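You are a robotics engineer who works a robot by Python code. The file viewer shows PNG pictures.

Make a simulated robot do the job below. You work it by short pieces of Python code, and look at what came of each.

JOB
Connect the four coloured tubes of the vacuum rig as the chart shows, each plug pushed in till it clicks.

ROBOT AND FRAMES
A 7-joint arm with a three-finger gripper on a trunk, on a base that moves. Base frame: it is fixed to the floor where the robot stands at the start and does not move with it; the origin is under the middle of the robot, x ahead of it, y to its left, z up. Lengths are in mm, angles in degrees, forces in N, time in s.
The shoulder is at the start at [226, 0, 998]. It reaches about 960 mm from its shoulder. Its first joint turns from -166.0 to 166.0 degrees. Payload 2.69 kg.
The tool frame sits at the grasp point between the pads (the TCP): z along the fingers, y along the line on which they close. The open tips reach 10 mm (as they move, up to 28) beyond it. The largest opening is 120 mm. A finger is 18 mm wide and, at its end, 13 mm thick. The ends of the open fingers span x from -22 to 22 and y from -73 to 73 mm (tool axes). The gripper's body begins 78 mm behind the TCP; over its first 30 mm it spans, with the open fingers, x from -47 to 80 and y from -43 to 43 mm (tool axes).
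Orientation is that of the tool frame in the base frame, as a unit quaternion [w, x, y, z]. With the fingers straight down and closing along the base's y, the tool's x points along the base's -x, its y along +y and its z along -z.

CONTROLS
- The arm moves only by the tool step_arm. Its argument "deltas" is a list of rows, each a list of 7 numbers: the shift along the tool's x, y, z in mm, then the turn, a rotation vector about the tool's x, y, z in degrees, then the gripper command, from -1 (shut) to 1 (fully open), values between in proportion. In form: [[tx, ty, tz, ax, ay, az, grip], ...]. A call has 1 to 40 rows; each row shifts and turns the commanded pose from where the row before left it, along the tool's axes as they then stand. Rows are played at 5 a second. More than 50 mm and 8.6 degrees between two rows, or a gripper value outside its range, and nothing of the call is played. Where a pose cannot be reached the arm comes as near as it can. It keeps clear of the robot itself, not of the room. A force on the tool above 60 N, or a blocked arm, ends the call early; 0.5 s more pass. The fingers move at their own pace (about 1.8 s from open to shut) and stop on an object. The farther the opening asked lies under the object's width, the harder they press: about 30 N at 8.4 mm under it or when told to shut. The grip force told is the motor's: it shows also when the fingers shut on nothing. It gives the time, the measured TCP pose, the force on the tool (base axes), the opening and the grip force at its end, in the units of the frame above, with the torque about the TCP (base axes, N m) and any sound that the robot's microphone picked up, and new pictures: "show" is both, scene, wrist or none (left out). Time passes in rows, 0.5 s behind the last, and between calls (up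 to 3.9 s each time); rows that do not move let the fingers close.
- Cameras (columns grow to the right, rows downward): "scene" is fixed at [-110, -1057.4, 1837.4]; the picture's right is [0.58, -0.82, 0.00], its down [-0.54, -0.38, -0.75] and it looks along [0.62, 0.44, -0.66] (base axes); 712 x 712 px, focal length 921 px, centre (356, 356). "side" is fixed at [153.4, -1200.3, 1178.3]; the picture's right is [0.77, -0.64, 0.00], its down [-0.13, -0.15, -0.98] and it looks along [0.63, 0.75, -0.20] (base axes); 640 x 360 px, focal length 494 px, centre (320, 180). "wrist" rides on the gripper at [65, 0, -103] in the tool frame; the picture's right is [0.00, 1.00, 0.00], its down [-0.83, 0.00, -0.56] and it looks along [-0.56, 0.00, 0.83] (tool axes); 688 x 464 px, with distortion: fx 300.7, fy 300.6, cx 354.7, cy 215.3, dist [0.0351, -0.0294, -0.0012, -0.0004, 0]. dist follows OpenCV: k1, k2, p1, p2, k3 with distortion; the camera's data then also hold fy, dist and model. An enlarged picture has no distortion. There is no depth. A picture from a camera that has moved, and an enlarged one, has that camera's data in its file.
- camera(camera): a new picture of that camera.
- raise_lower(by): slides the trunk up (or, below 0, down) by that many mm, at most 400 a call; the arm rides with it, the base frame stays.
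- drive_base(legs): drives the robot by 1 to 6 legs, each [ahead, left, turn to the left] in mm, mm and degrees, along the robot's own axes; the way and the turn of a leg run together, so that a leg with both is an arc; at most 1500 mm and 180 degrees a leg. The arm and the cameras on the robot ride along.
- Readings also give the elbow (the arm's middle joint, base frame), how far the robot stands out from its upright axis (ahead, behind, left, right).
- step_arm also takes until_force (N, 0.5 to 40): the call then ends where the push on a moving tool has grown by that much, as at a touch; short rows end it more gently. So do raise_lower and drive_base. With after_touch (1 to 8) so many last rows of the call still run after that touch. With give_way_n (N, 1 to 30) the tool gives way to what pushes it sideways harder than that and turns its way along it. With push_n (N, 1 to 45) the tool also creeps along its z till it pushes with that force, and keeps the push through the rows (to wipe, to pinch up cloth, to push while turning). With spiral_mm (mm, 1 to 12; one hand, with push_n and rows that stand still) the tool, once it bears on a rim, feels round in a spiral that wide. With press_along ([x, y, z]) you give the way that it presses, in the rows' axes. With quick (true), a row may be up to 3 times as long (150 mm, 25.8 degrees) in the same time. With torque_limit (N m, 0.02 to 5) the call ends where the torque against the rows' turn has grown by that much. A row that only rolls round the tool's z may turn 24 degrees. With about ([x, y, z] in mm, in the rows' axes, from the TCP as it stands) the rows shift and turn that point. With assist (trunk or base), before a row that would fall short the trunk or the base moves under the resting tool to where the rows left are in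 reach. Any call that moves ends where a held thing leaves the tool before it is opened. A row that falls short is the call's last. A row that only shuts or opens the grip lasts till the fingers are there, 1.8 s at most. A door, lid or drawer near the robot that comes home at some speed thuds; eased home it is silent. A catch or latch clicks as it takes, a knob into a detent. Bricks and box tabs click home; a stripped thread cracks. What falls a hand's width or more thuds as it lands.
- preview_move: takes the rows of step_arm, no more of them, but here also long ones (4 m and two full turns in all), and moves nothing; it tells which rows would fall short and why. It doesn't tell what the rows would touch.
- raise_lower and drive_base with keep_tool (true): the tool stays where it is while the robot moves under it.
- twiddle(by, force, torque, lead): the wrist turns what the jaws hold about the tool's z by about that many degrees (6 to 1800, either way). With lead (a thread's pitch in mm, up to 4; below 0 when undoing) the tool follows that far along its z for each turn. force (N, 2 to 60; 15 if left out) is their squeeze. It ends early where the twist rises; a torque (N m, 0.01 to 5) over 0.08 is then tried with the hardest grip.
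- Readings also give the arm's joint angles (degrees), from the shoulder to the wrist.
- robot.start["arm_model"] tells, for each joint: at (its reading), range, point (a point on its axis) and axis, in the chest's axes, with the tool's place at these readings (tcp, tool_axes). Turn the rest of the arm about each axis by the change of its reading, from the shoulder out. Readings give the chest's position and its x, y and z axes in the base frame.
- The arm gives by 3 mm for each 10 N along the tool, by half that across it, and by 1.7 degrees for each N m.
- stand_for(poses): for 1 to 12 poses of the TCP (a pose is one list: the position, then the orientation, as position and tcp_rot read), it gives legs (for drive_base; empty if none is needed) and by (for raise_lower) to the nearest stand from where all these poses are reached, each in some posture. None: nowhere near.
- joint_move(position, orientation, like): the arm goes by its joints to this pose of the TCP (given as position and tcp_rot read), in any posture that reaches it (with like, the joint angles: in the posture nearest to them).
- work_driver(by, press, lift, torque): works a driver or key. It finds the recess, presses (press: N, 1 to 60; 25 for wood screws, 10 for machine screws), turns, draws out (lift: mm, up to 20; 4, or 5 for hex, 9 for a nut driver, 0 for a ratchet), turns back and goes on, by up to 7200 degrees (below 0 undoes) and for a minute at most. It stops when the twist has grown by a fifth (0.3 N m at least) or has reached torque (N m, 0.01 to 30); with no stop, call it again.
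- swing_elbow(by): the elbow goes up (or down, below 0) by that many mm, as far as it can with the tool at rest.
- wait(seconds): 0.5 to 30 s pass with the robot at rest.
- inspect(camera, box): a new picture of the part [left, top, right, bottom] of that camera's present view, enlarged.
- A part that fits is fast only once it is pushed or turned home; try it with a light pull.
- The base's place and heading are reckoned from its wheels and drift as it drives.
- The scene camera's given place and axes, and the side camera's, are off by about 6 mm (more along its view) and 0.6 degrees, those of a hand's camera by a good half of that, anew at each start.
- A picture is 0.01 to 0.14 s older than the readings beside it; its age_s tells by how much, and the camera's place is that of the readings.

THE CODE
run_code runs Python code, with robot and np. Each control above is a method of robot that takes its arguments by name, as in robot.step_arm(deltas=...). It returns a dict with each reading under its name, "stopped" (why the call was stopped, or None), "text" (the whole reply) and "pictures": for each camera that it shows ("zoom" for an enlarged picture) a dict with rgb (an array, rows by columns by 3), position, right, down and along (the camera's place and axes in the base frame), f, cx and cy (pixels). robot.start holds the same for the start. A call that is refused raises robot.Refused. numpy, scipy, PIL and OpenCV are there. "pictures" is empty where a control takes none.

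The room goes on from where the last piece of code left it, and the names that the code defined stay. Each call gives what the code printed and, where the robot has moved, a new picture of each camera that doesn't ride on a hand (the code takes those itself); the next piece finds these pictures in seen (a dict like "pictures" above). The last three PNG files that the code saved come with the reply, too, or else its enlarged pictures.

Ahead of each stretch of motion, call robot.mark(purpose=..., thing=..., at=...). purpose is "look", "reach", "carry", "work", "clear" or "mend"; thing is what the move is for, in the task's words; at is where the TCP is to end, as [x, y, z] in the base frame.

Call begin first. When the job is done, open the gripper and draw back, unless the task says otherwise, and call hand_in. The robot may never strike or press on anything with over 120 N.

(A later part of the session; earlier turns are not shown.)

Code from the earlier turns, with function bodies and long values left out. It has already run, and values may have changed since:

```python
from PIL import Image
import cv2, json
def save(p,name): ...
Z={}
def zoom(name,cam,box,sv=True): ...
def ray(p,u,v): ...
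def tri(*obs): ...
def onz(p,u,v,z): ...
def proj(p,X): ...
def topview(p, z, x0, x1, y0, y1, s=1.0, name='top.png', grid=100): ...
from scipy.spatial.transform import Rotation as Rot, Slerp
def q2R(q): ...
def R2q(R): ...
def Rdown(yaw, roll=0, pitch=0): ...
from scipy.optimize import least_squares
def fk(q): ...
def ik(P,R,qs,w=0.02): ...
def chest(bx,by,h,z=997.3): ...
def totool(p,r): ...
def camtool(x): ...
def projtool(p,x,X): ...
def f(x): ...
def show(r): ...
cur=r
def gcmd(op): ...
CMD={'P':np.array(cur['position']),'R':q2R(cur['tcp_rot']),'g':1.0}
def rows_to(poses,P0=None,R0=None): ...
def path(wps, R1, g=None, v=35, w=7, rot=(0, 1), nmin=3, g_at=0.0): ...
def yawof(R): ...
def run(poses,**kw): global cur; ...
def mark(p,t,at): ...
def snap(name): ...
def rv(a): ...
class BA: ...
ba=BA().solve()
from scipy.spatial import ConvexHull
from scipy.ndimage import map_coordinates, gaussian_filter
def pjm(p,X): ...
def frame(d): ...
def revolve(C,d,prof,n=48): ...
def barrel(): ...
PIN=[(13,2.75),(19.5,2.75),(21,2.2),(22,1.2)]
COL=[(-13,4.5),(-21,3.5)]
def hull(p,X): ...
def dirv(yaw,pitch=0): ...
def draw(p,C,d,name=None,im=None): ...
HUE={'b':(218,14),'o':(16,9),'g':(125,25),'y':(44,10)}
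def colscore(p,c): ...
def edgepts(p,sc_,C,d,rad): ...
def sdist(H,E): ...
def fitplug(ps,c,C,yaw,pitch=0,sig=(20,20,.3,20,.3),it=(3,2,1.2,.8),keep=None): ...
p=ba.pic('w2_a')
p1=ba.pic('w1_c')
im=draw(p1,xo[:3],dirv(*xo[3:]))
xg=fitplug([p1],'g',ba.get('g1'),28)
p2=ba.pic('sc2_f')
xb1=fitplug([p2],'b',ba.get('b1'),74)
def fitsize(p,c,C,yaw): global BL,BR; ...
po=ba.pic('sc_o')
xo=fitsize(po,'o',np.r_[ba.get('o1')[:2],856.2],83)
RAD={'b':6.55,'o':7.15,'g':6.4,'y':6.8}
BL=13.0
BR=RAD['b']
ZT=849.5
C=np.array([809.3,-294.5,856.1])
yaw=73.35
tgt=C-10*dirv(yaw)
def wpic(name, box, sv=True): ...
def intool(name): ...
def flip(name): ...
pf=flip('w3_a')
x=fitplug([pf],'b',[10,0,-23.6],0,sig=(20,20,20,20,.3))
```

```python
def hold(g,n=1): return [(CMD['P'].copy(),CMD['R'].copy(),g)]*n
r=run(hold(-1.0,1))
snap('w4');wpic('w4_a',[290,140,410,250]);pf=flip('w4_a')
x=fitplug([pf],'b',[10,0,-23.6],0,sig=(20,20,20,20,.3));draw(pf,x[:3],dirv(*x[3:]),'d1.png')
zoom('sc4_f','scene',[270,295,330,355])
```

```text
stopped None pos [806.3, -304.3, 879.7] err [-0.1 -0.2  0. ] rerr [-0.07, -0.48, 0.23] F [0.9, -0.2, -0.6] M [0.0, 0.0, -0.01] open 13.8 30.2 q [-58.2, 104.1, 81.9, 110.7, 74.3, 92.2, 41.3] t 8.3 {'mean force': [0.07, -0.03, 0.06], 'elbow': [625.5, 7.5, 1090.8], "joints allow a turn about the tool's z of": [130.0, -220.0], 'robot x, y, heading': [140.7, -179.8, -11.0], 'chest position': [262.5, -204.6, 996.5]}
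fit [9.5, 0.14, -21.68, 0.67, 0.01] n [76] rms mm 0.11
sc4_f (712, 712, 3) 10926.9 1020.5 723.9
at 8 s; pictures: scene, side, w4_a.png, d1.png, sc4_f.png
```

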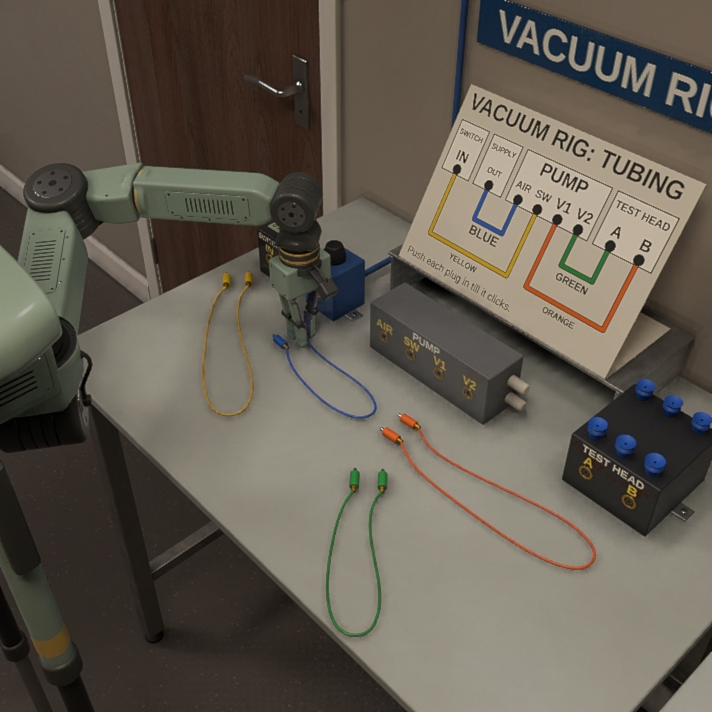

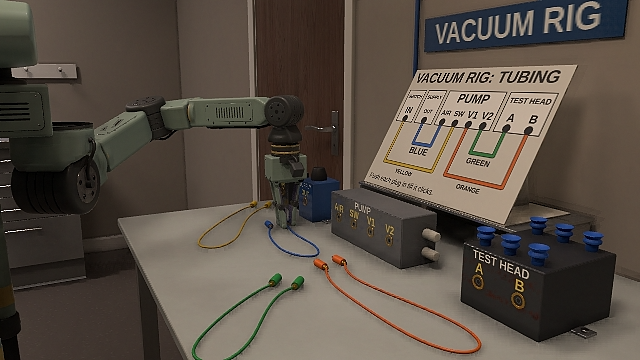

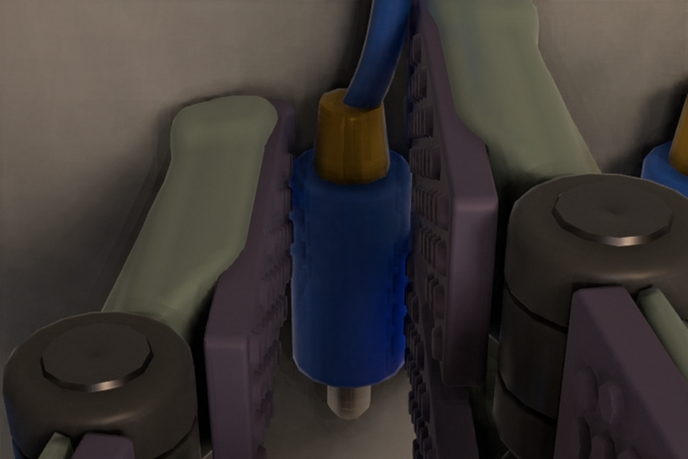

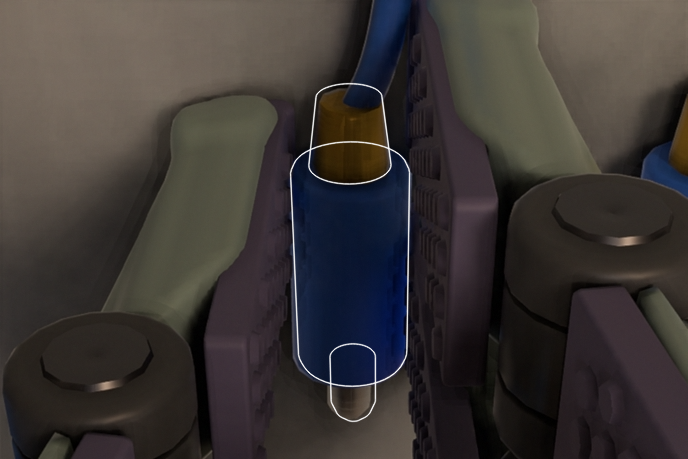

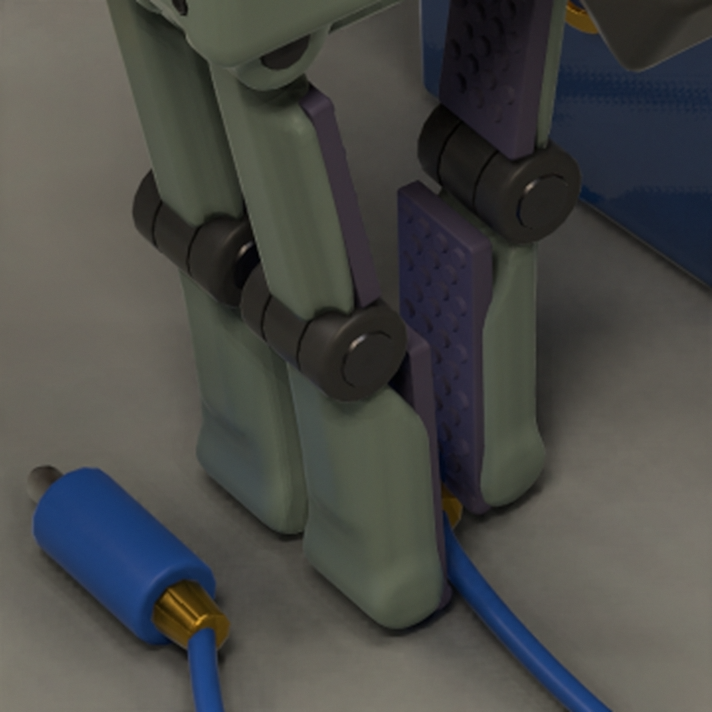

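```python
def scene_in_F(name,P,R):
    p=Z[name];e=ba.get(name[:2]);Ro,t=ba.odo(ba.x,0)
    c=Ro@(p['position']+e[:3])+t;Rc=Ro@rv(e[3:])@np.stack([p['right'],p['down'],p['along']],1)
    M=np.diag([-1.,1,-1])@R.T;o=dict(p);o['position']=M@(c-P);o['right'],o['down'],o['along']=(M@Rc).T;return o
ps=scene_in_F('sc4_f',np.array(cur['position']),q2R(cur['tcp_rot']))
print('single cap',tri((pf,97,355),(ps,543,203)));print('double cap',tri((pf,612,212),(ps,368,355)))
print('single pad top corner',tri((pf,243,318),(ps,470,232)),'tip corner',tri((pf,291,102),(ps,478,514)))
print('double pad top corner',tri((pf,454,197),(ps,429,347)))
def edgepts(p,sc_,C,d,rad):
    H=hull(p,revolve(C,d,barrel()));cen=H.mean(0);E=[]
    Hc=np.r_[H,H[:1]];L=np.r_[0,np.cumsum(np.linalg.norm(np.diff(Hc,axis=0),axis=1))]
    colh=hull(p,revolve(C,d,[(-13,5.2),(-22,4.5)])).astype(np.float32)
    im=cv2.GaussianBlur(p['rgb'].astype(np.float32),(0,0),0.7)
    for s in np.linspace(0,L[-1],120,endpoint=False):
        i=np.searchsorted(L,s,'right')-1;t=(Hc[i+1]-Hc[i])/(L[i+1]-L[i]);q=Hc[i]+t*(s-L[i]);n=np.array([t[1],-t[0]])
        if n@(q-cen)<0:n=-n
        if cv2.pointPolygonTest(colh,(float(q[0]),float(q[1])),False)>=0: continue
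        k=np.arange(-rad-6,rad+6.01,.25);P=q+k[:,None]*n-0.5
        v=map_coordinates(sc_,[P[:,1],P[:,0]],order=1,mode='nearest')
        j=np.where((v[:-1]>=.5)&(v[1:]<.5)&(np.abs(k[:-1])<=rad))[0]
        if len(j)==0:continue
        j=j[np.argmin(np.abs(k[j]))]
        col=np.stack([map_coordinates(im[...,c],[P[:,1],P[:,0]],order=1,mode='nearest') for c in range(3)],1)
        a,b=max(j-20,0),min(j+20,len(k)-1);dc=col[b]-col[a]
        if np.linalg.norm(dc)<8: continue
        wv=np.clip((col[a:b+1]-col[a])@dc/(dc@dc),0,1)
        E.append(q+n*(k[b]-0.25*(wv.sum()-0.5)))
    return np.array(E)
BR=7.0
fitsize(p,'b',np.r_[ba.get('b2')[:2],856.2],73);fitsize(p1,'o',np.r_[ba.get('o1')[:2],856.2],83);fitsize(p1,'g',np.r_[ba.get('g1')[:2],856.2],31)
BL,BR=13.0,7.0
p3=flip('w3_a');x=fitplug([p3],'b',[10,0,-23.6],0,sig=(20,20,20,20,.3));draw(p3,x[:3],dirv(*x[3:]),'d2.png')
x=fitplug([pf],'b',[10,0,-23.6],0,sig=(20,20,.3,20,.3));draw(pf,x[:3],dirv(*x[3:]),'d1.png')
```

```text
single cap (array([-10.9, -18.9,  24.1]), [0.2, 0.2])
double cap (array([-23.1,  19. ,  23.9]), [0.1, 0.1])
single pad top corner (array([-13.1,  -6.8,  25.1]), [1.6, 1.6]) tip corner (array([ -9. ,  -6.9, -27.1]), [0.6, 0.6])
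double pad top corner (array([-21.7,   8.1,  19. ]), [0.0, 0.0])
[809.36, -294.59, 72.97, 13.12, 6.76] 0.04448639216034083
[701.84, -550.52, 82.89, 13.14, 6.89] 0.09163956196968111
[599.65, -557.66, 33.13, 12.92, 6.51] 0.03916925548301336
fit [10.61, 0.39, -24.39, -0.52, 0.03] n [101] rms mm 0.05
fit [11.33, 0.01, -24.37, -0.33, 0.02] n [103] rms mm 0.17
at 8 s; pictures: d2.png, d1.png
```

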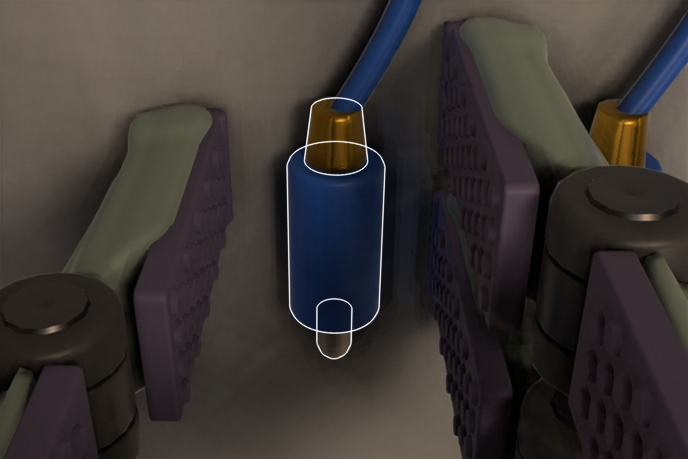

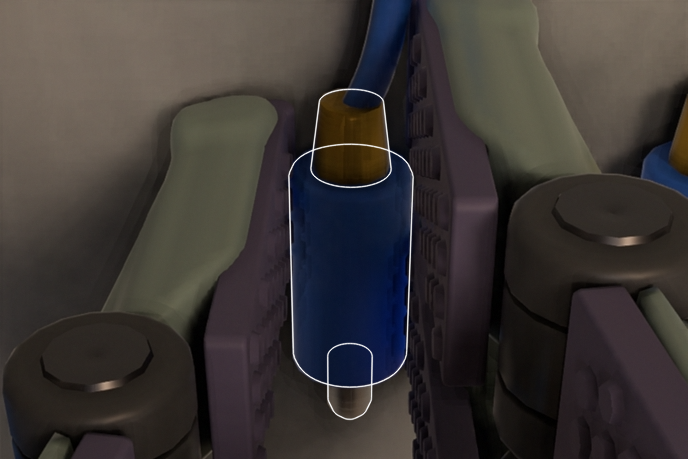

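```python
SK={k:ba.get(k).copy() for k in['IN','OUT','AIR','SW','V1','V2','A','B']}
S=np.array(list(SK.values()));yawS=-np.degrees(np.arctan(np.polyfit(S[:,1],S[:,0],1)[0]));U=dirv(yawS);V=np.array([-U[1],U[0],0]);print(yawS)
tgt=SK['AIR']-U*(33.1+12);tgt[2]=893.5+24.0
mark('carry','blue tube plug to PUMP AIR',tgt)
P0=CMD['P']
poses=path([P0+[0,0,70],tgt-U*35+[0,0,15],tgt],Rdown(yawS+0.3),rot=(0.08,0.95),w=7.5)
print(len(poses));r=run(poses)
snap('w5');wpic('w5_a',[285,150,415,300]);pf=flip('w5_a')
x=fitplug([pf],'b',[11,0,-24],0,sig=(20,20,.3,20,.3));draw(pf,x[:3],dirv(*x[3:]),'d1.png')
zoom('si5_f','side',[295,190,365,240]);zoom('sc5_f','scene',[335,295,405,365])
```

```text
-11.287877741514027
17
stopped None pos [801.5, -430.8, 915.8] err [-0.7 -0.9 -1.7] rerr [-0.14, -0.22, 0.2] F [0.2, -0.2, 0.4] M [0.02, -0.03, -0.01] open 13.8 29.7 q [-38.6, 103.2, 77.8, 101.3, 74.7, 98.9, 114.3] t 12.2 {'elbow': [686.0, -95.8, 1083.8], "joints allow a turn about the tool's z of": [60.0, -290.0], 'robot x, y, heading': [140.7, -179.8, -11.0], 'chest position': [262.4, -204.0, 997.0]}
fit [11.96, -0.09, -25.33, 0.24, -0.0] n [91] rms mm 0.13
si5_f (360, 640, 3) 3560.7 248.0 -72.0
sc5_f (712, 712, 3) 9365.9 213.6 620.5
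at 12 s; pictures: scene, side, d1.png, si5_f.png, sc5_f.png
```

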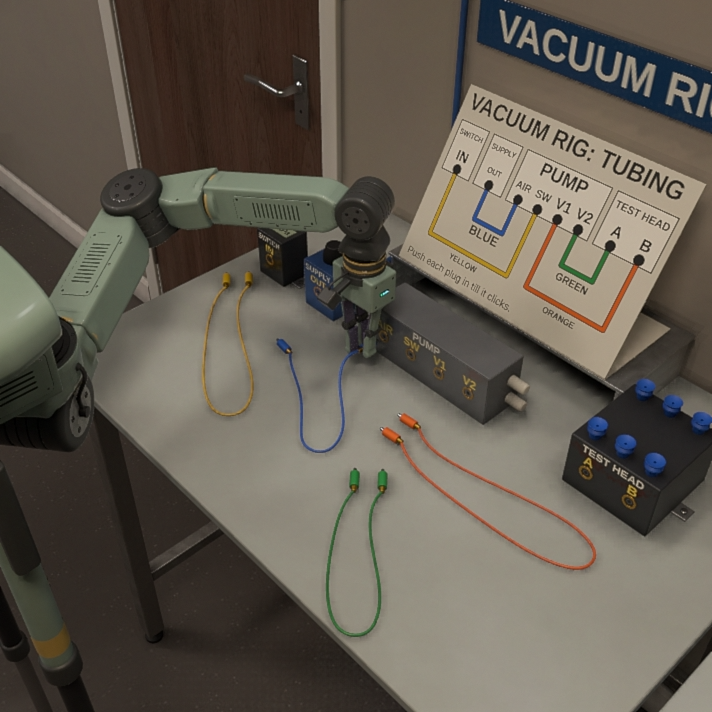

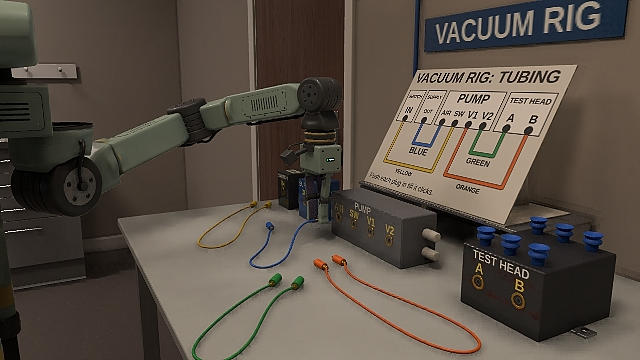

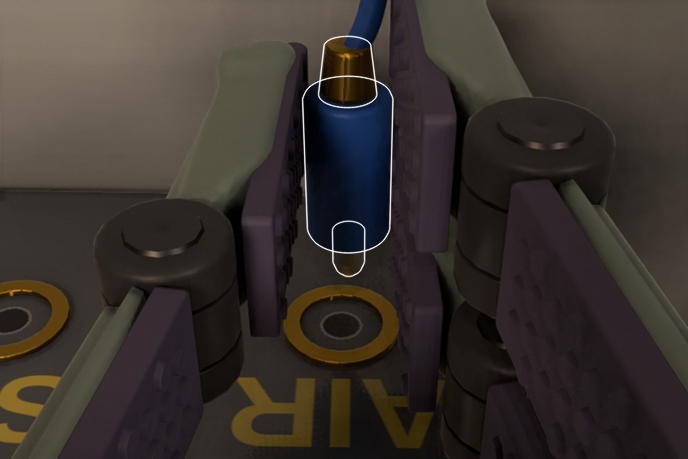

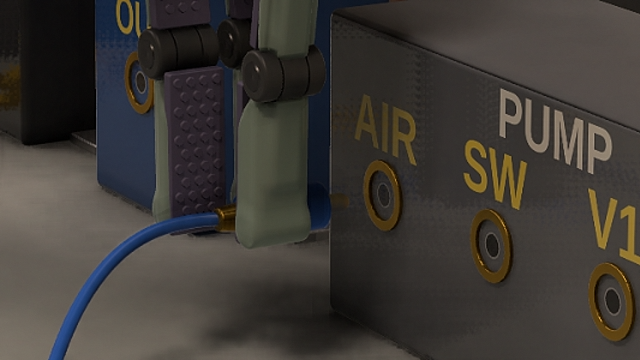

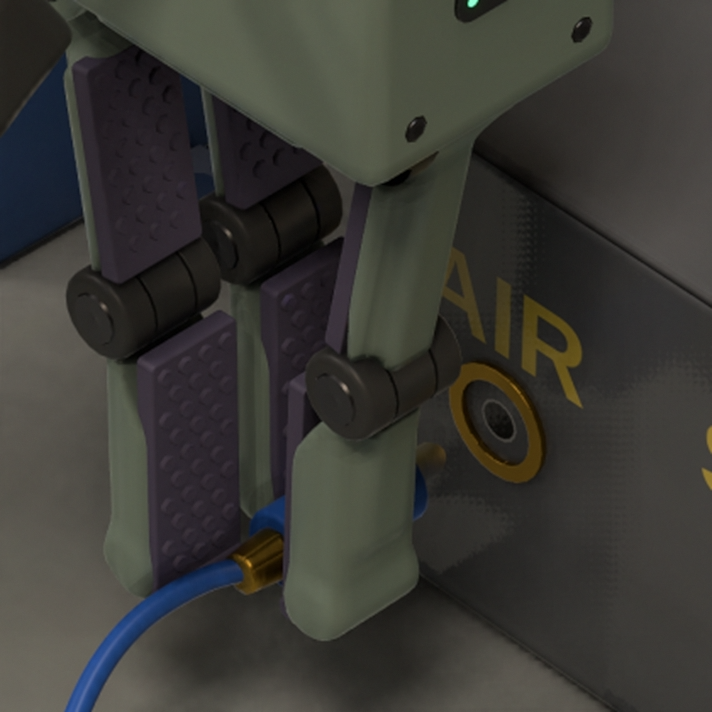

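```python
P_,R_=np.array(cur['position']),q2R(cur['tcp_rot'])
ps=scene_in_F('sc5_f',P_,R_);pi_=scene_in_F('si5_f',P_,R_)
np.set_printoptions(precision=2)
pin=tri((pf,348,261),(pi_,340,201),(ps,431,457));sock=tri((pf,341,325),(pi_,384,193),(ps,499,420));col=tri((pf,347,47),(pi_,221,219),(ps,243,573))
print('pin',pin,'sock',sock,'col',col)
print('d',sock[0]-pin[0],'axis',pin[0]-col[0])
print('wrist+side',tri((pf,341,325),(pi_,384,193))[0]-tri((pf,348,261),(pi_,340,201))[0],'wrist+scene',tri((pf,341,325),(ps,499,420))[0]-tri((pf,348,261),(ps,431,457))[0])
print('BA socket in F',np.diag([-1,1,-1.])@R_.T@(SK['AIR']-P_), np.diag([-1,1,-1.])@CMD['R'].T@(SK['AIR']-CMD['P']))
def big(p,box,k=4,gain=1.6):
    im=p['rgb'][box[1]:box[3],box[0]:box[2]].astype(np.float32)*gain
    return cv2.resize(np.clip(im,0,255).astype(np.uint8),None,fx=k,fy=k,interpolation=cv2.INTER_CUBIC)
Image.fromarray(np.concatenate([big(pf,(270,230,420,380)),big(pi_,(290,120,440,270))],1)).save('b.png')
```

```text
pin (array([ 29.65,   0.12, -21.66]), [0.8, 0.4, 0.9]) sock (array([ 43.68,  -1.18, -21.15]), [0.9, 0.6, 0.7]) col (array([-10.42,   0.13, -21.3 ]), [0.4, 0.6, 0.8])
d [14.03 -1.29  0.52] axis [40.07 -0.02 -0.36]
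wrist+side [14.16 -1.29  0.59] wrist+scene [14.01 -1.19  0.19]
BA socket in F [ 45.5    0.69 -22.79] [ 45.1   -0.24 -24.3 ]
at 12 s; pictures: b.png
```

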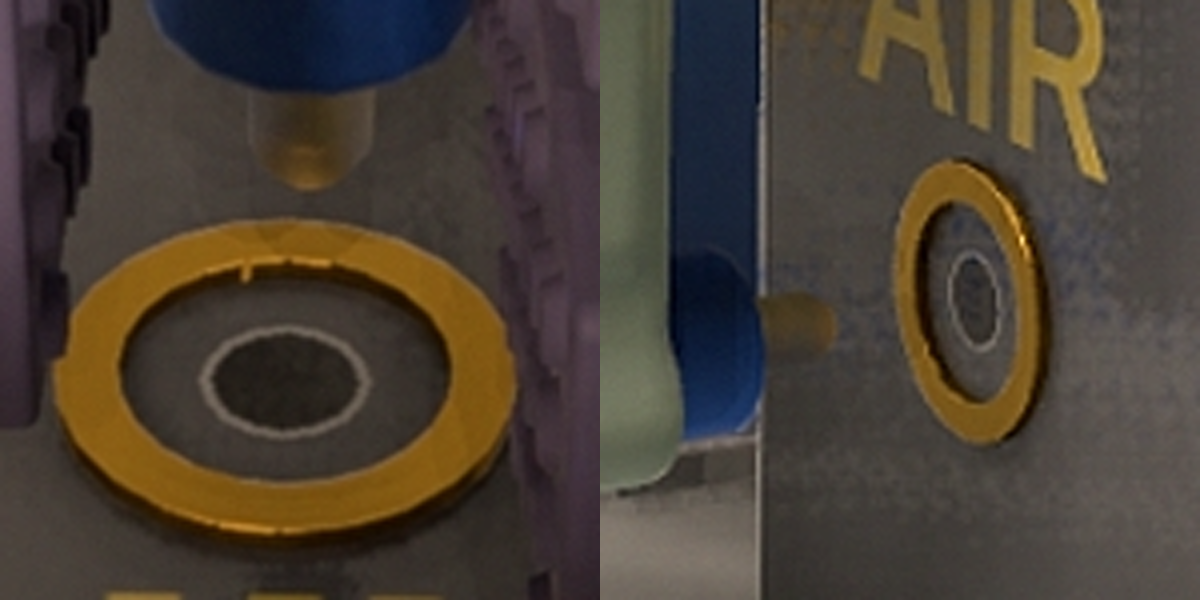

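```python
def Fmove(dx,dy=0,dz=0): return CMD['P']+CMD['R']@np.array([-dx,dy,-dz])
def insert_rows(dy,dz,gap,depth,step=1.5):
    # gap: free way before the pin meets the panel
    s=[(gap*0.3,.6),(gap*0.55,1),(gap*0.75,1)];x=gap*0.75
    while x<gap+depth-1e-6:
        x=min(x+step,gap+depth);s.append((x,1))
    return [(Fmove(a,dy*b,dz*b),CMD['R'].copy(),CMD['g']) for a,b in s]
Pstart=np.array(cur['position'])
poses=insert_rows(-1.3,0.5,11.2,11.5)
mark('work','blue tube plug into PUMP AIR',poses[-1][0])
r=run(poses,until_force=15);print(r['text']);print('went',(np.array(r['position'])-Pstart)@np.stack([U,V,[0,0,1]],1))
snap('w6');wpic('w6_a',[285,150,415,300]);zoom('si6_f','side',[295,190,365,240])
```

```text
stopped None pos [821.9, -435.1, 917.6] err [-2.32  0.36 -0.4 ] rerr [0.16, 0.45, 0.32] F [-9.2, 4.0, 0.5] M [0.08, 0.2, 0.07] open 13.8 29.9 q [-36.4, 103.1, 78.8, 96.4, 75.2, 99.6, 117.0] t 15.1 {'elbow': [690.9, -106.2, 1086.5], "joints allow a turn about the tool's z of": [50.0, -290.0], 'robot x, y, heading': [140.7, -179.8, -11.0], 'chest position': [262.1, -203.8, 997.1]}
clock: 15.1
position: [821.9, -435.1, 917.6]
tcp_rot: [-0.004, 0.093, 0.996, 0.001]
ft_force: [-9.2, 4.0, 0.5]
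moment: [0.08, 0.2, 0.07]
opening: 13.8
grip_force: 29.9
joint angles: [-36.4, 103.1, 78.8, 96.4, 75.2, 99.6, 117.0]
elbow: [690.9, -106.2, 1086.5]
joints allow a turn about the tool's z of: [50.0, -290.0]
trunk travel left (down, up): [-575.0, 38.0]
robot x, y, heading: [140.7, -179.8, -11.0]
stands out: [770.0, 306.0, 306.0, 306.0]
chest position: [262.1, -203.8, 997.1]
chest axes: [[0.9811, -0.1933, 0.0005], [0.1933, 0.9811, -0.0001], [-0.0005, 0.0002, 1.0]]
went [20.85 -0.22  1.8 ]
si6_f (360, 640, 3) 3560.7 248.0 -72.0
at 15 s; pictures: scene, side, w6.png, w6_a.png, si6_f.png
```

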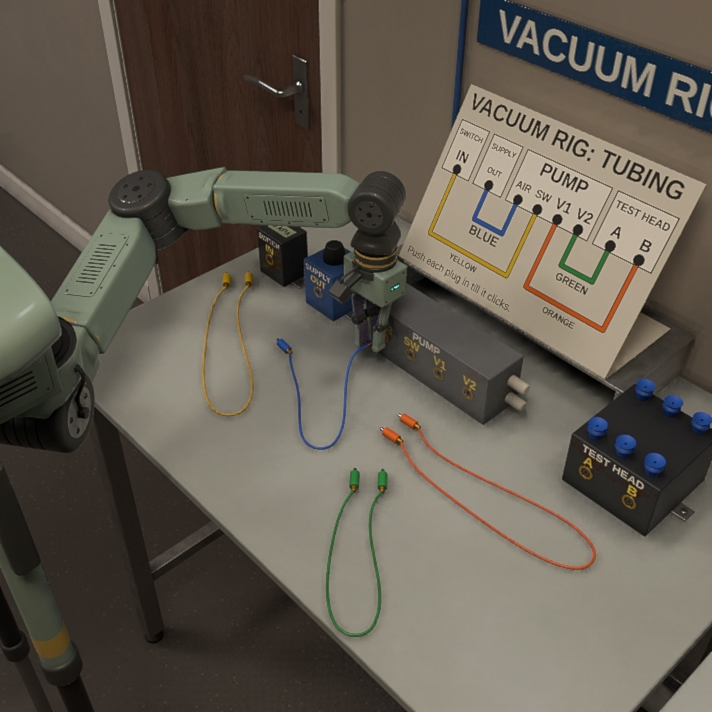

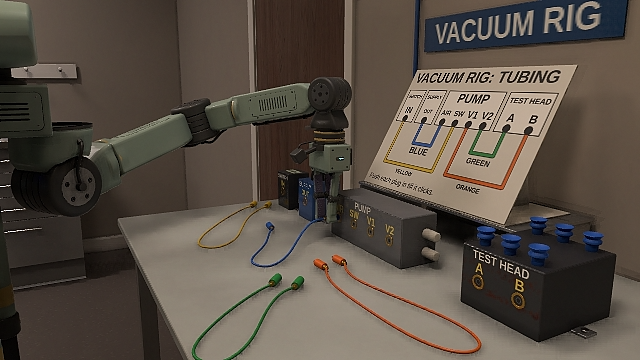

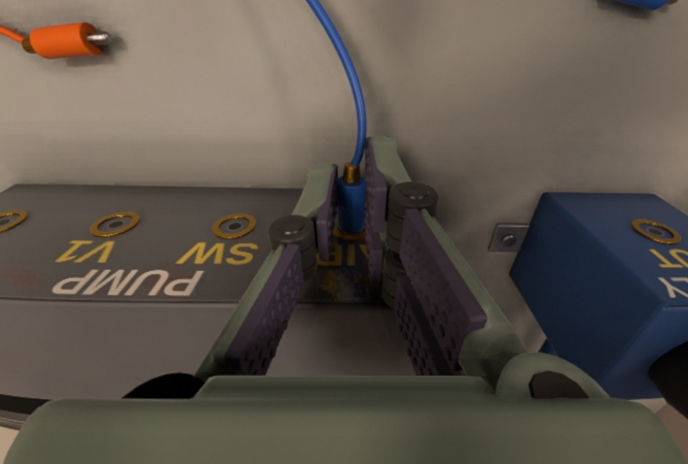

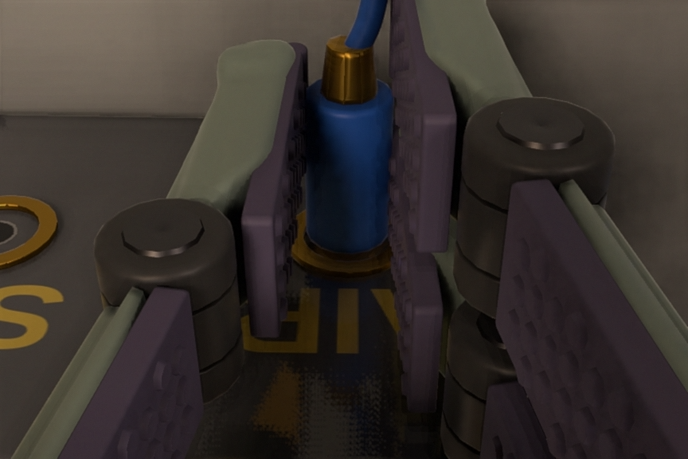

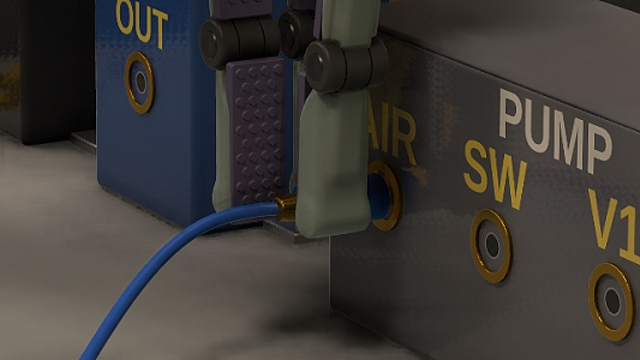

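```python
poses=[(Fmove(a,0.3),CMD['R'].copy(),CMD['g']) for a in(1,2,3,4)]
mark('work','blue tube plug into PUMP AIR',poses[-1][0])
r=run(poses,until_force=14);print(r['text']);print('went',(np.array(r['position'])-Pstart)@np.stack([U,V,[0,0,1]],1))
wpic('w7_a',[285,150,415,300]);zoom('si7_f','side',[295,190,365,240])
```

```text
stopped None pos [824.0, -434.5, 918.0] err [-4.2   1.43  0.  ] rerr [0.18, 0.67, 0.2] F [-16.8, 3.6, -0.5] M [0.08, 0.28, 0.03] open 13.8 30.0 q [-36.0, 103.1, 79.0, 95.5, 75.1, 99.8, 117.6] t 16.2 {'elbow': [691.6, -109.2, 1084.3], "joints allow a turn about the tool's z of": [50.0, -290.0], 'robot x, y, heading': [140.6, -179.7, -11.0], 'chest position': [260.8, -204.3, 996.9], 'heard': 'snap'}
clock: 16.2
position: [824.0, -434.5, 918.0]
tcp_rot: [-0.006, 0.094, 0.996, 0.001]
ft_force: [-16.8, 3.6, -0.5]
moment: [0.08, 0.28, 0.03]
opening: 13.8
grip_force: 30.0
joint angles: [-36.0, 103.1, 79.0, 95.5, 75.1, 99.8, 117.6]
elbow: [691.6, -109.2, 1084.3]
joints allow a turn about the tool's z of: [50.0, -290.0]
trunk travel left (down, up): [-575.0, 38.0]
robot x, y, heading: [140.6, -179.7, -11.0]
stands out: [774.0, 306.0, 306.0, 306.0]
chest position: [260.8, -204.3, 996.9]
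chest axes: [[0.9811, -0.1933, 0.001], [0.1933, 0.9811, -0.0001], [-0.001, 0.0003, 1.0]]
heard: snap
went [22.79  0.78  2.2 ]
si7_f (360, 640, 3) 3560.7 248.0 -72.0
at 16 s; pictures: scene, side, w7_a.png, si7_f.png
```

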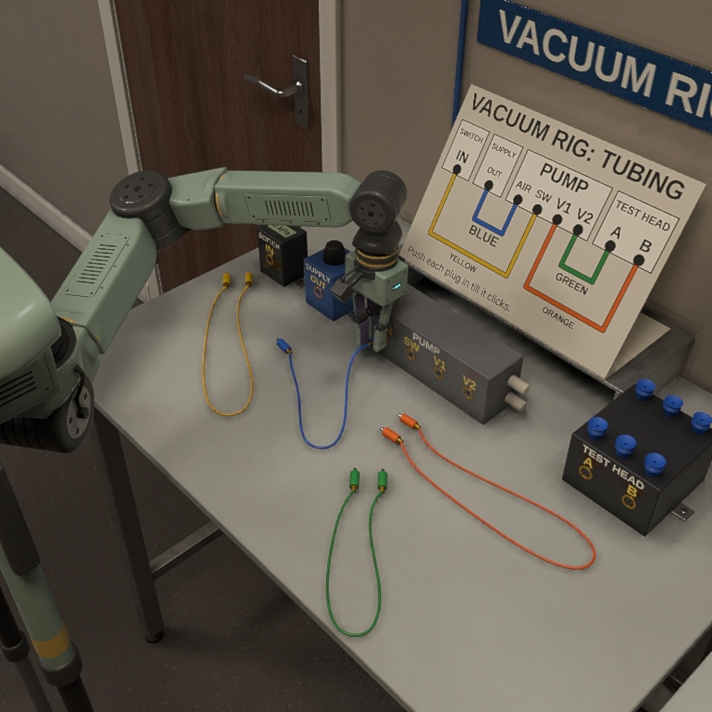

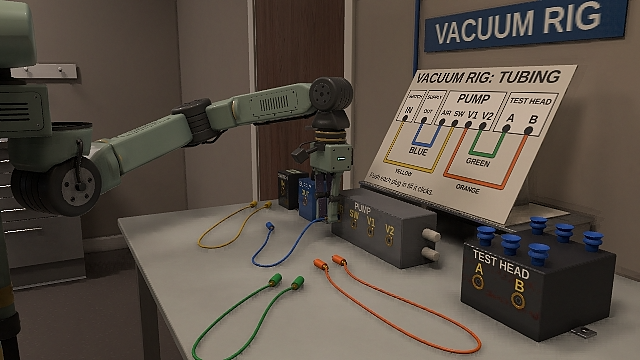

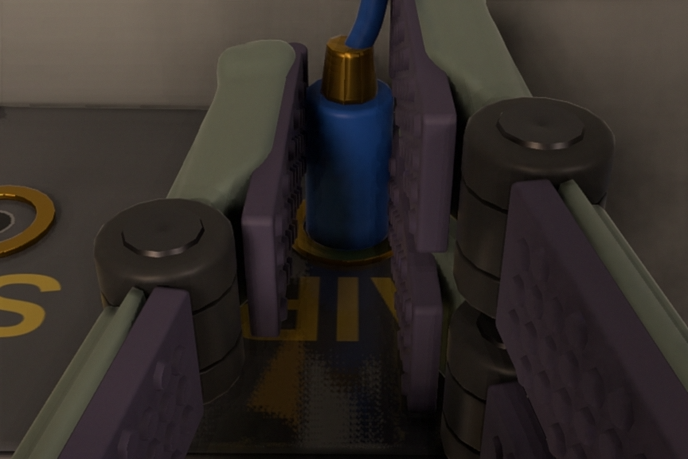

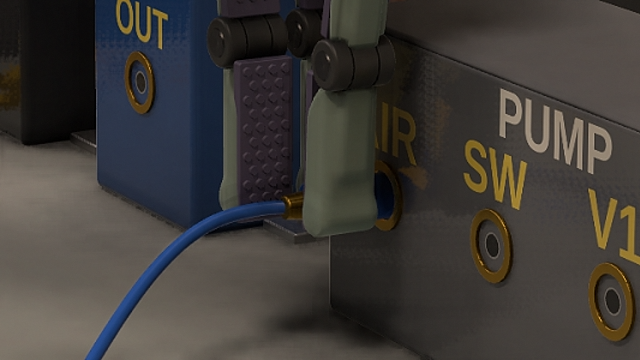

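```python
def Fof(r,key='ft_force'): return np.array(r.get('mean force',r[key]))@np.stack([U,V,[0,0,1]],1)
poses=[(Fmove(-a),CMD['R'].copy(),CMD['g']) for a in(3,6,7.5,7.5,7.5)]
mark('work','light pull on blue tube plug in PUMP AIR',poses[-1][0])
r=run(poses);print('F',Fof(r),'went',(np.array(r['position'])-Pstart)@np.stack([U,V,[0,0,1]],1))
wpic('w8_a',[285,150,415,300]);zoom('sc8_b','scene',[255,320,315,380]);zoom('si8_b','side',[245,210,299,240],sv=False)
p=ba.pic('sc8_b');C=onz(p,345,305,856.5);xb1=fitplug([p,ba.pic('si8_b')],'b',C,72,sig=(20,20,.05,20,.1));draw(p,xb1[:3],dirv(*xb1[3:]),'d1.png')
```

```text
stopped None pos [823.6, -434.5, 917.5] err [ 2.76 -0.   -0.5 ] rerr [-0.16, -0.45, 0.43] F [3.9, -1.2, -1.2] M [-0.03, -0.05, 0.01] open 13.8 30.2 q [-36.7, 103.2, 78.7, 96.8, 75.7, 99.1, 116.9] t 17.3 {'mean force': [3.09, -1.11, -0.3], 'elbow': [687.6, -106.4, 1086.6], "joints allow a turn about the tool's z of": [50.0, -290.0], 'robot x, y, heading': [140.8, -179.8, -11.0], 'chest position': [264.0, -204.4, 997.3]}
F [ 3.25 -0.48 -0.3 ] went [22.4  0.7  1.7]
sc8_b (712, 712, 3) 10926.9 1198.5 427.2
si8_b (360, 640, 3) 5861.3 888.9 -353.3
fit [766.15, -295.83, 856.08, 70.53, -0.01] n [103, 79] rms mm 0.11
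at 17 s; pictures: scene, side, w8_a.png, sc8_b.png, d1.png
```

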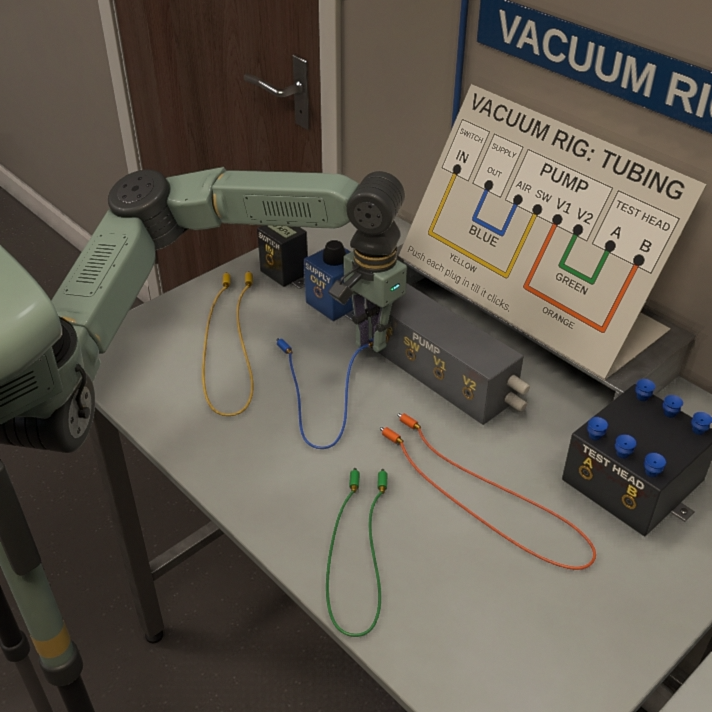

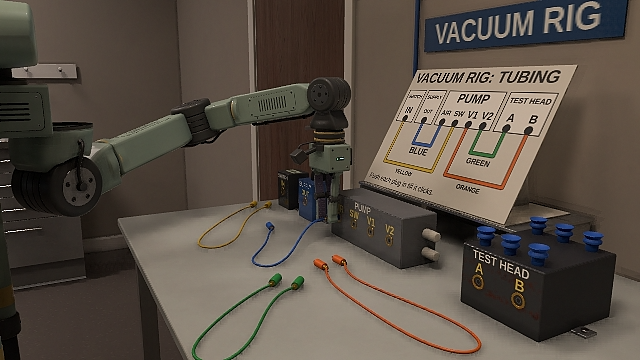

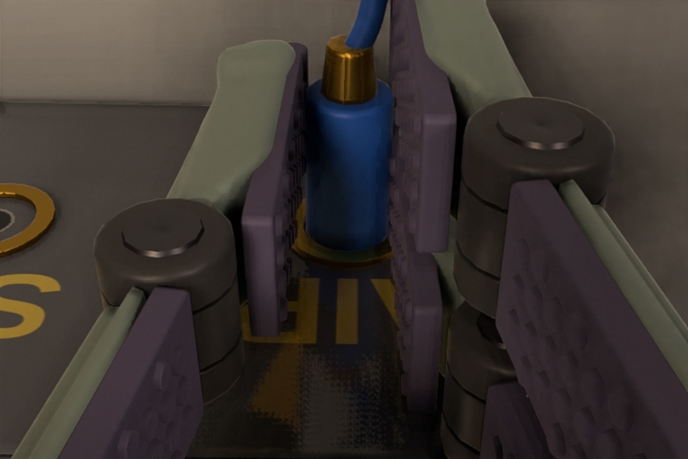

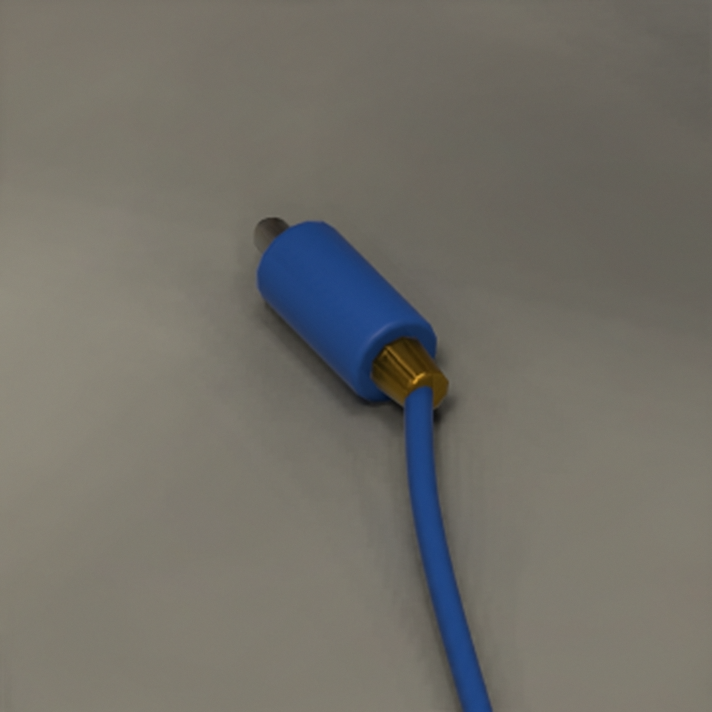

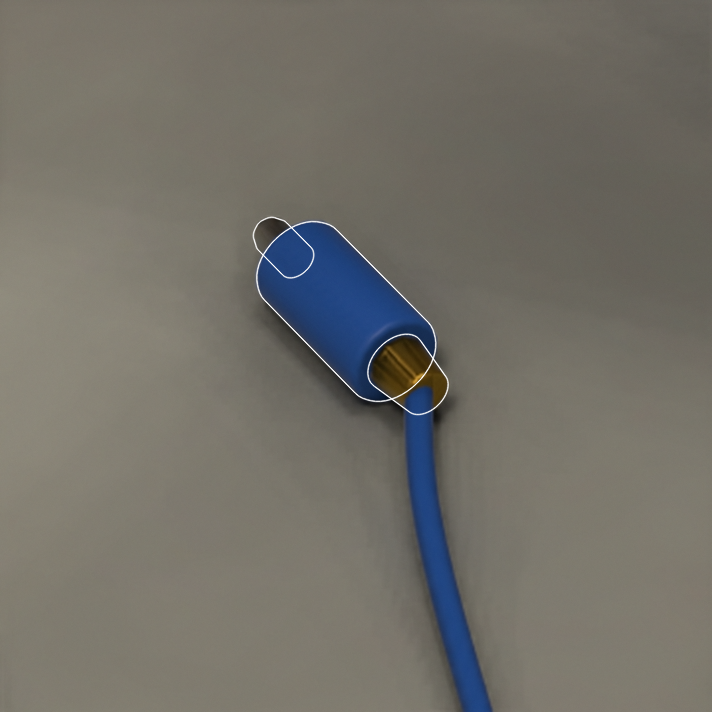

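```python
def release(op=30):
    mark('clear','plug seated',CMD['P'])
    return run(hold(gcmd(op),1))
def grasp_pose(x,off=10.3):
    t=x[:3]-off*dirv(x[3]);t[2]=879.8;return t
def clear_and_reach(thing,tgt,R1,op=30,up=24,mid=None,w=7.5,v=35):
    # lift off the seated plug, then swing over to the next one
    P0=CMD['P'].copy();R0=CMD['R'].copy();g=gcmd(op)
    pre=[(P0+[0,0,up*.3]-U*1.5,R0,g),(P0+[0,0,up*.8]-U*6,R0,g)]
    CMD['P']=pre[-1][0]
    wps=[P0+[0,0,up+30]-U*40]+(mid or [])+[tgt+[0,0,95],tgt]
    poses=pre+path(wps,R1,g=g,rot=(0.1,0.8),w=w,v=v);CMD['P']=P0
    return poses
release()
tgt=grasp_pose(xb1)
poses=clear_and_reach('blue',tgt,Rdown(xb1[3]))
for P,R,g in poses: print(np.array([P@U,P@V,P[2],yawof(R)]))
print(robot.preview_move(deltas=rows_to(poses))['text'])
```

```text
stopped None pos [822.3, -435.5, 917.7] err [ 1.46 -1.   -0.3 ] rerr [-0.16, -0.45, 0.43] F [0.6, 0.4, 0.0] M [0.05, -0.02, 0.05] open 29.3 0.1 q [-36.8, 103.1, 78.7, 97.1, 75.7, 99.1, 116.7] t 18.1 {'mean force': [1.27, -0.25, 0.0], 'elbow': [687.6, -106.4, 1086.6], "joints allow a turn about the tool's z of": [50.0, -290.0], 'robot x, y, heading': [140.7, -179.8, -11.0], 'chest position': [263.7, -204.3, 997.3]}
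[ 888.51 -265.42  925.2   -10.99]
[ 884.01 -265.42  937.2   -10.99]
[ 880.05 -264.93  941.07  -10.99]
[ 875.09 -263.02  945.42  -10.99]
[ 869.41 -259.31  949.73  -10.36]
[ 863.34 -253.78  953.54   -4.93]
[ 857.11 -246.64  956.54    1.02]
[ 850.9  -238.2   958.53    7.41]
[ 844.81 -228.78  959.39   14.15]
[ 838.92 -218.69  959.     21.15]
[ 833.33 -208.24  957.26   28.33]
[ 828.1  -197.77  954.08   35.59]
[ 823.34 -187.66  949.39   42.86]
[ 819.15 -178.29  943.22   50.03]
[ 815.63 -170.07  935.7    57.03]
[ 812.84 -163.32  927.15   63.77]
[ 810.78 -158.18  918.04   70.16]
[ 809.38 -154.58  908.88   70.53]
[ 808.51 -152.31  900.15   70.53]
[ 808.03 -151.04  892.22   70.53]
[ 807.82 -150.48  885.37   70.53]
[ 807.77 -150.34  879.8    70.53]
every row is in reach
at 18 s; pictures: scene, side
```

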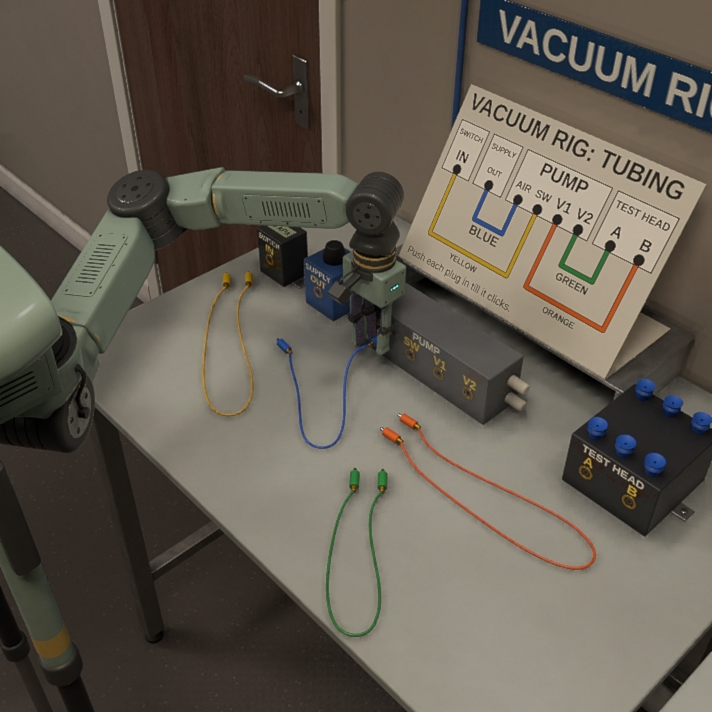

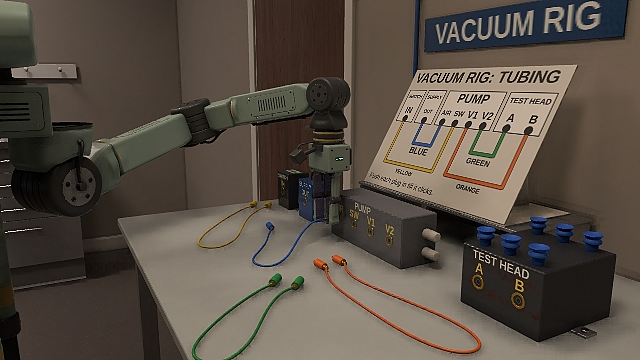

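```python
mark('reach','second blue tube plug',tgt)
r=run(poses)
def check_open(name,c,ax=(10.3,0,-23.6)):
    wpic(name,[280,130,430,270],sv=False);pf=flip(name)
    x=fitplug([pf],c,list(ax),0,sig=(20,20,20,20,.3),it=(4,2,1.2,.8));draw(pf,x[:3],dirv(*x[3:]),'d1.png');return x
x=check_open('w9_a','b')
zoom('si9_f','side',[305,190,375,240])
```

```text
stopped None pos [762.3, -308.1, 879.7] err [-0.42 -2.56 -0.1 ] rerr [-0.25, -0.04, 0.19] F [-0.1, 0.2, -0.4] M [0.01, 0.03, -0.01] open 29.3 0.0 q [-61.7, 105.9, 80.7, 118.9, 71.7, 89.9, 39.6] t 22.8 {'elbow': [602.8, 18.2, 1101.9], "joints allow a turn about the tool's z of": [130.0, -220.0], 'robot x, y, heading': [140.7, -179.8, -11.0], 'chest position': [262.6, -204.3, 998.8]}
fit [12.09, 0.08, -24.58, -0.56, 0.04] n [103] rms mm 0.06
si9_f (360, 640, 3) 3560.7 176.0 -72.0
at 23 s; pictures: scene, side, d1.png, si9_f.png
```

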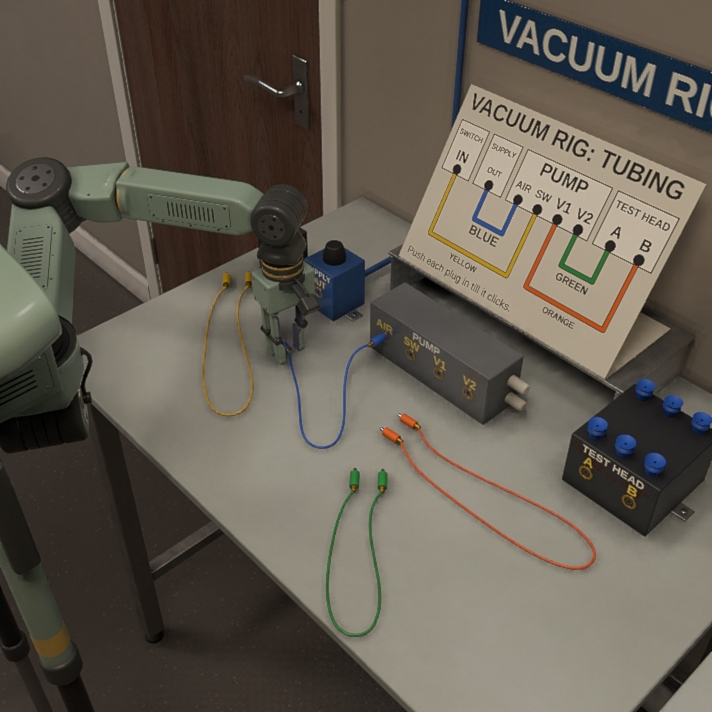

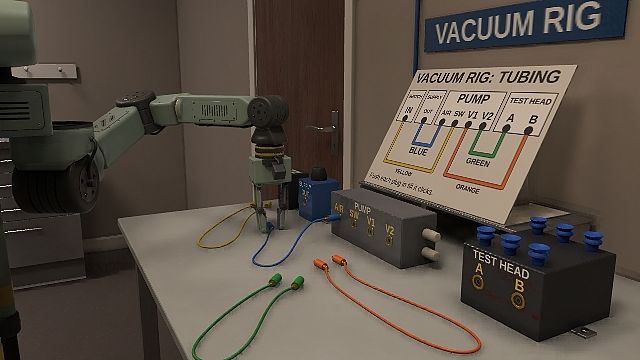

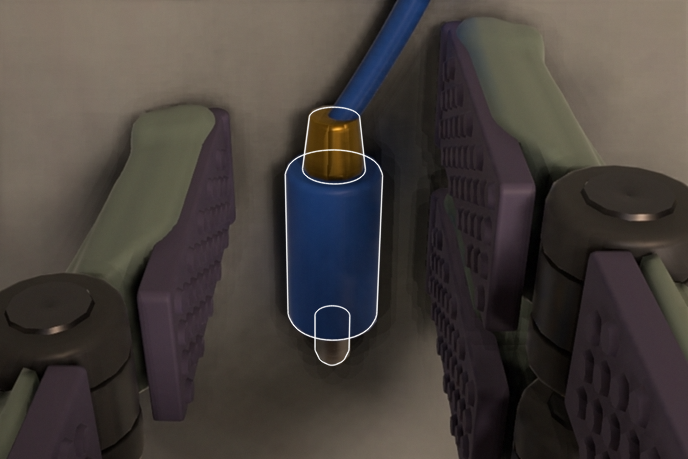

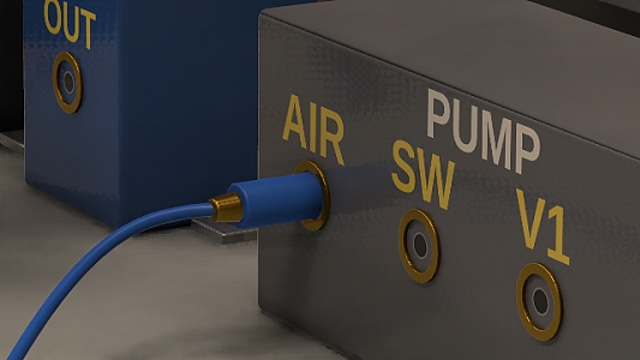

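```python
def sync(k=0.6):
    CMD['P']=CMD['P']+k*(np.array(cur['position'])-CMD['P'])
    CMD['R']=Rot.from_rotvec(0.4*Rot.from_matrix(q2R(cur['tcp_rot'])@CMD['R'].T).as_rotvec()).as_matrix()@CMD['R']
def close(dx=0,dy=0,dz=0):
    P=Fmove(dx,dy,dz);rows=[]
    if max(abs(dx),abs(dy),abs(dz))>0.01: rows.append((P,CMD['R'].copy(),CMD['g']))
    rows.append((P,CMD['R'].copy(),-1.0));return run(rows)
def check_held(name,c):
    wpic(name,[285,150,415,300],sv=False);pf=flip(name)
    x=fitplug([pf],c,[11,0,-24.3],0,sig=(20,20,.1,20,.3));draw(pf,x[:3],dirv(*x[3:]),'d1.png');return x
sync();r=close(1.5)
xh=check_held('w10_a','b')
assert 12.5<r['opening']<15 and r['grip_force']>25
tgt=SK['OUT']-U*(33.1+11);tgt[2]=917.5
mark('carry','blue tube plug to SUPPLY OUT',tgt)
P0=CMD['P']
poses=path([P0+[0,0,60],tgt-U*35+[0,0,10],tgt],Rdown(yawS+0.2),rot=(0.08,0.95),w=7.5)
r=run(poses)
def views(tag,k):
    global pf,ps,pi_
    wpic('w%s_a'%tag,[295,180,405,290],sv=False);pf=flip('w%s_a'%tag)
    c=SK[k]-U*18
    u,v=pjm(ba_fixed('si'),c);zoom('si%s_f'%tag,'side',[u-32,v-18,u+32,v+18],sv=False)
    u,v=pjm(ba_fixed('sc'),c);zoom('sc%s_f'%tag,'scene',[u-30,v-30,u+30,v+30],sv=False)
    P_,R_=np.array(cur['position']),q2R(cur['tcp_rot'])
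    ps=scene_in_F('sc%s_f'%tag,P_,R_);pi_=scene_in_F('si%s_f'%tag,P_,R_)
    for n,p in(('v_w',pf),('v_si',pi_),('v_sc',ps)):
        Image.fromarray(np.clip(p['rgb'].astype(np.float32)*1.5,0,255).astype(np.uint8)).save(n+'.png')
Z['sc_full']=robot.start['pictures']['scene'];Z['si_full']=robot.start['pictures']['side']
def ba_fixed(c): return ba.pic(c+'_full')
views('11','OUT')
```

```text
stopped None pos [762.7, -305.6, 878.9] err [-0.27  0.06 -0.84] rerr [-0.15, -0.02, 0.11] F [-0.3, 0.2, 0.6] M [-0.02, -0.01, -0.01] open 14.3 30.3 q [-61.9, 105.9, 80.7, 118.9, 71.7, 90.0, 39.8] t 23.9 {'elbow': [605.9, 20.4, 1103.8], "joints allow a turn about the tool's z of": [130.0, -220.0], 'robot x, y, heading': [140.7, -179.8, -11.0], 'chest position': [262.6, -204.3, 998.8]}
fit [11.12, -0.11, -24.31, -1.87, 0.02] n [94] rms mm 0.15
stopped None pos [833.2, -274.5, 918.0] err [-0.77 -0.84  0.5 ] rerr [-0.02, -0.23, 0.07] F [-0.1, 0.1, 0.1] M [-0.04, 0.0, 0.02] open 14.3 29.4 q [-59.1, 103.9, 78.0, 103.9, 73.6, 97.9, 132.5] t 27.6 {'elbow': [620.8, 14.3, 1092.1], "joints allow a turn about the tool's z of": [40.0, -310.0], 'robot x, y, heading': [140.7, -179.8, -11.0], 'chest position': [262.5, -204.3, 999.1]}
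si11_f (360, 640, 3) 4945.5 538.0 -43.0
sc11_f (712, 712, 3) 10926.9 900.7 1063.3
at 28 s; pictures: scene, side, v_w.png, v_si.png, v_sc.png
```

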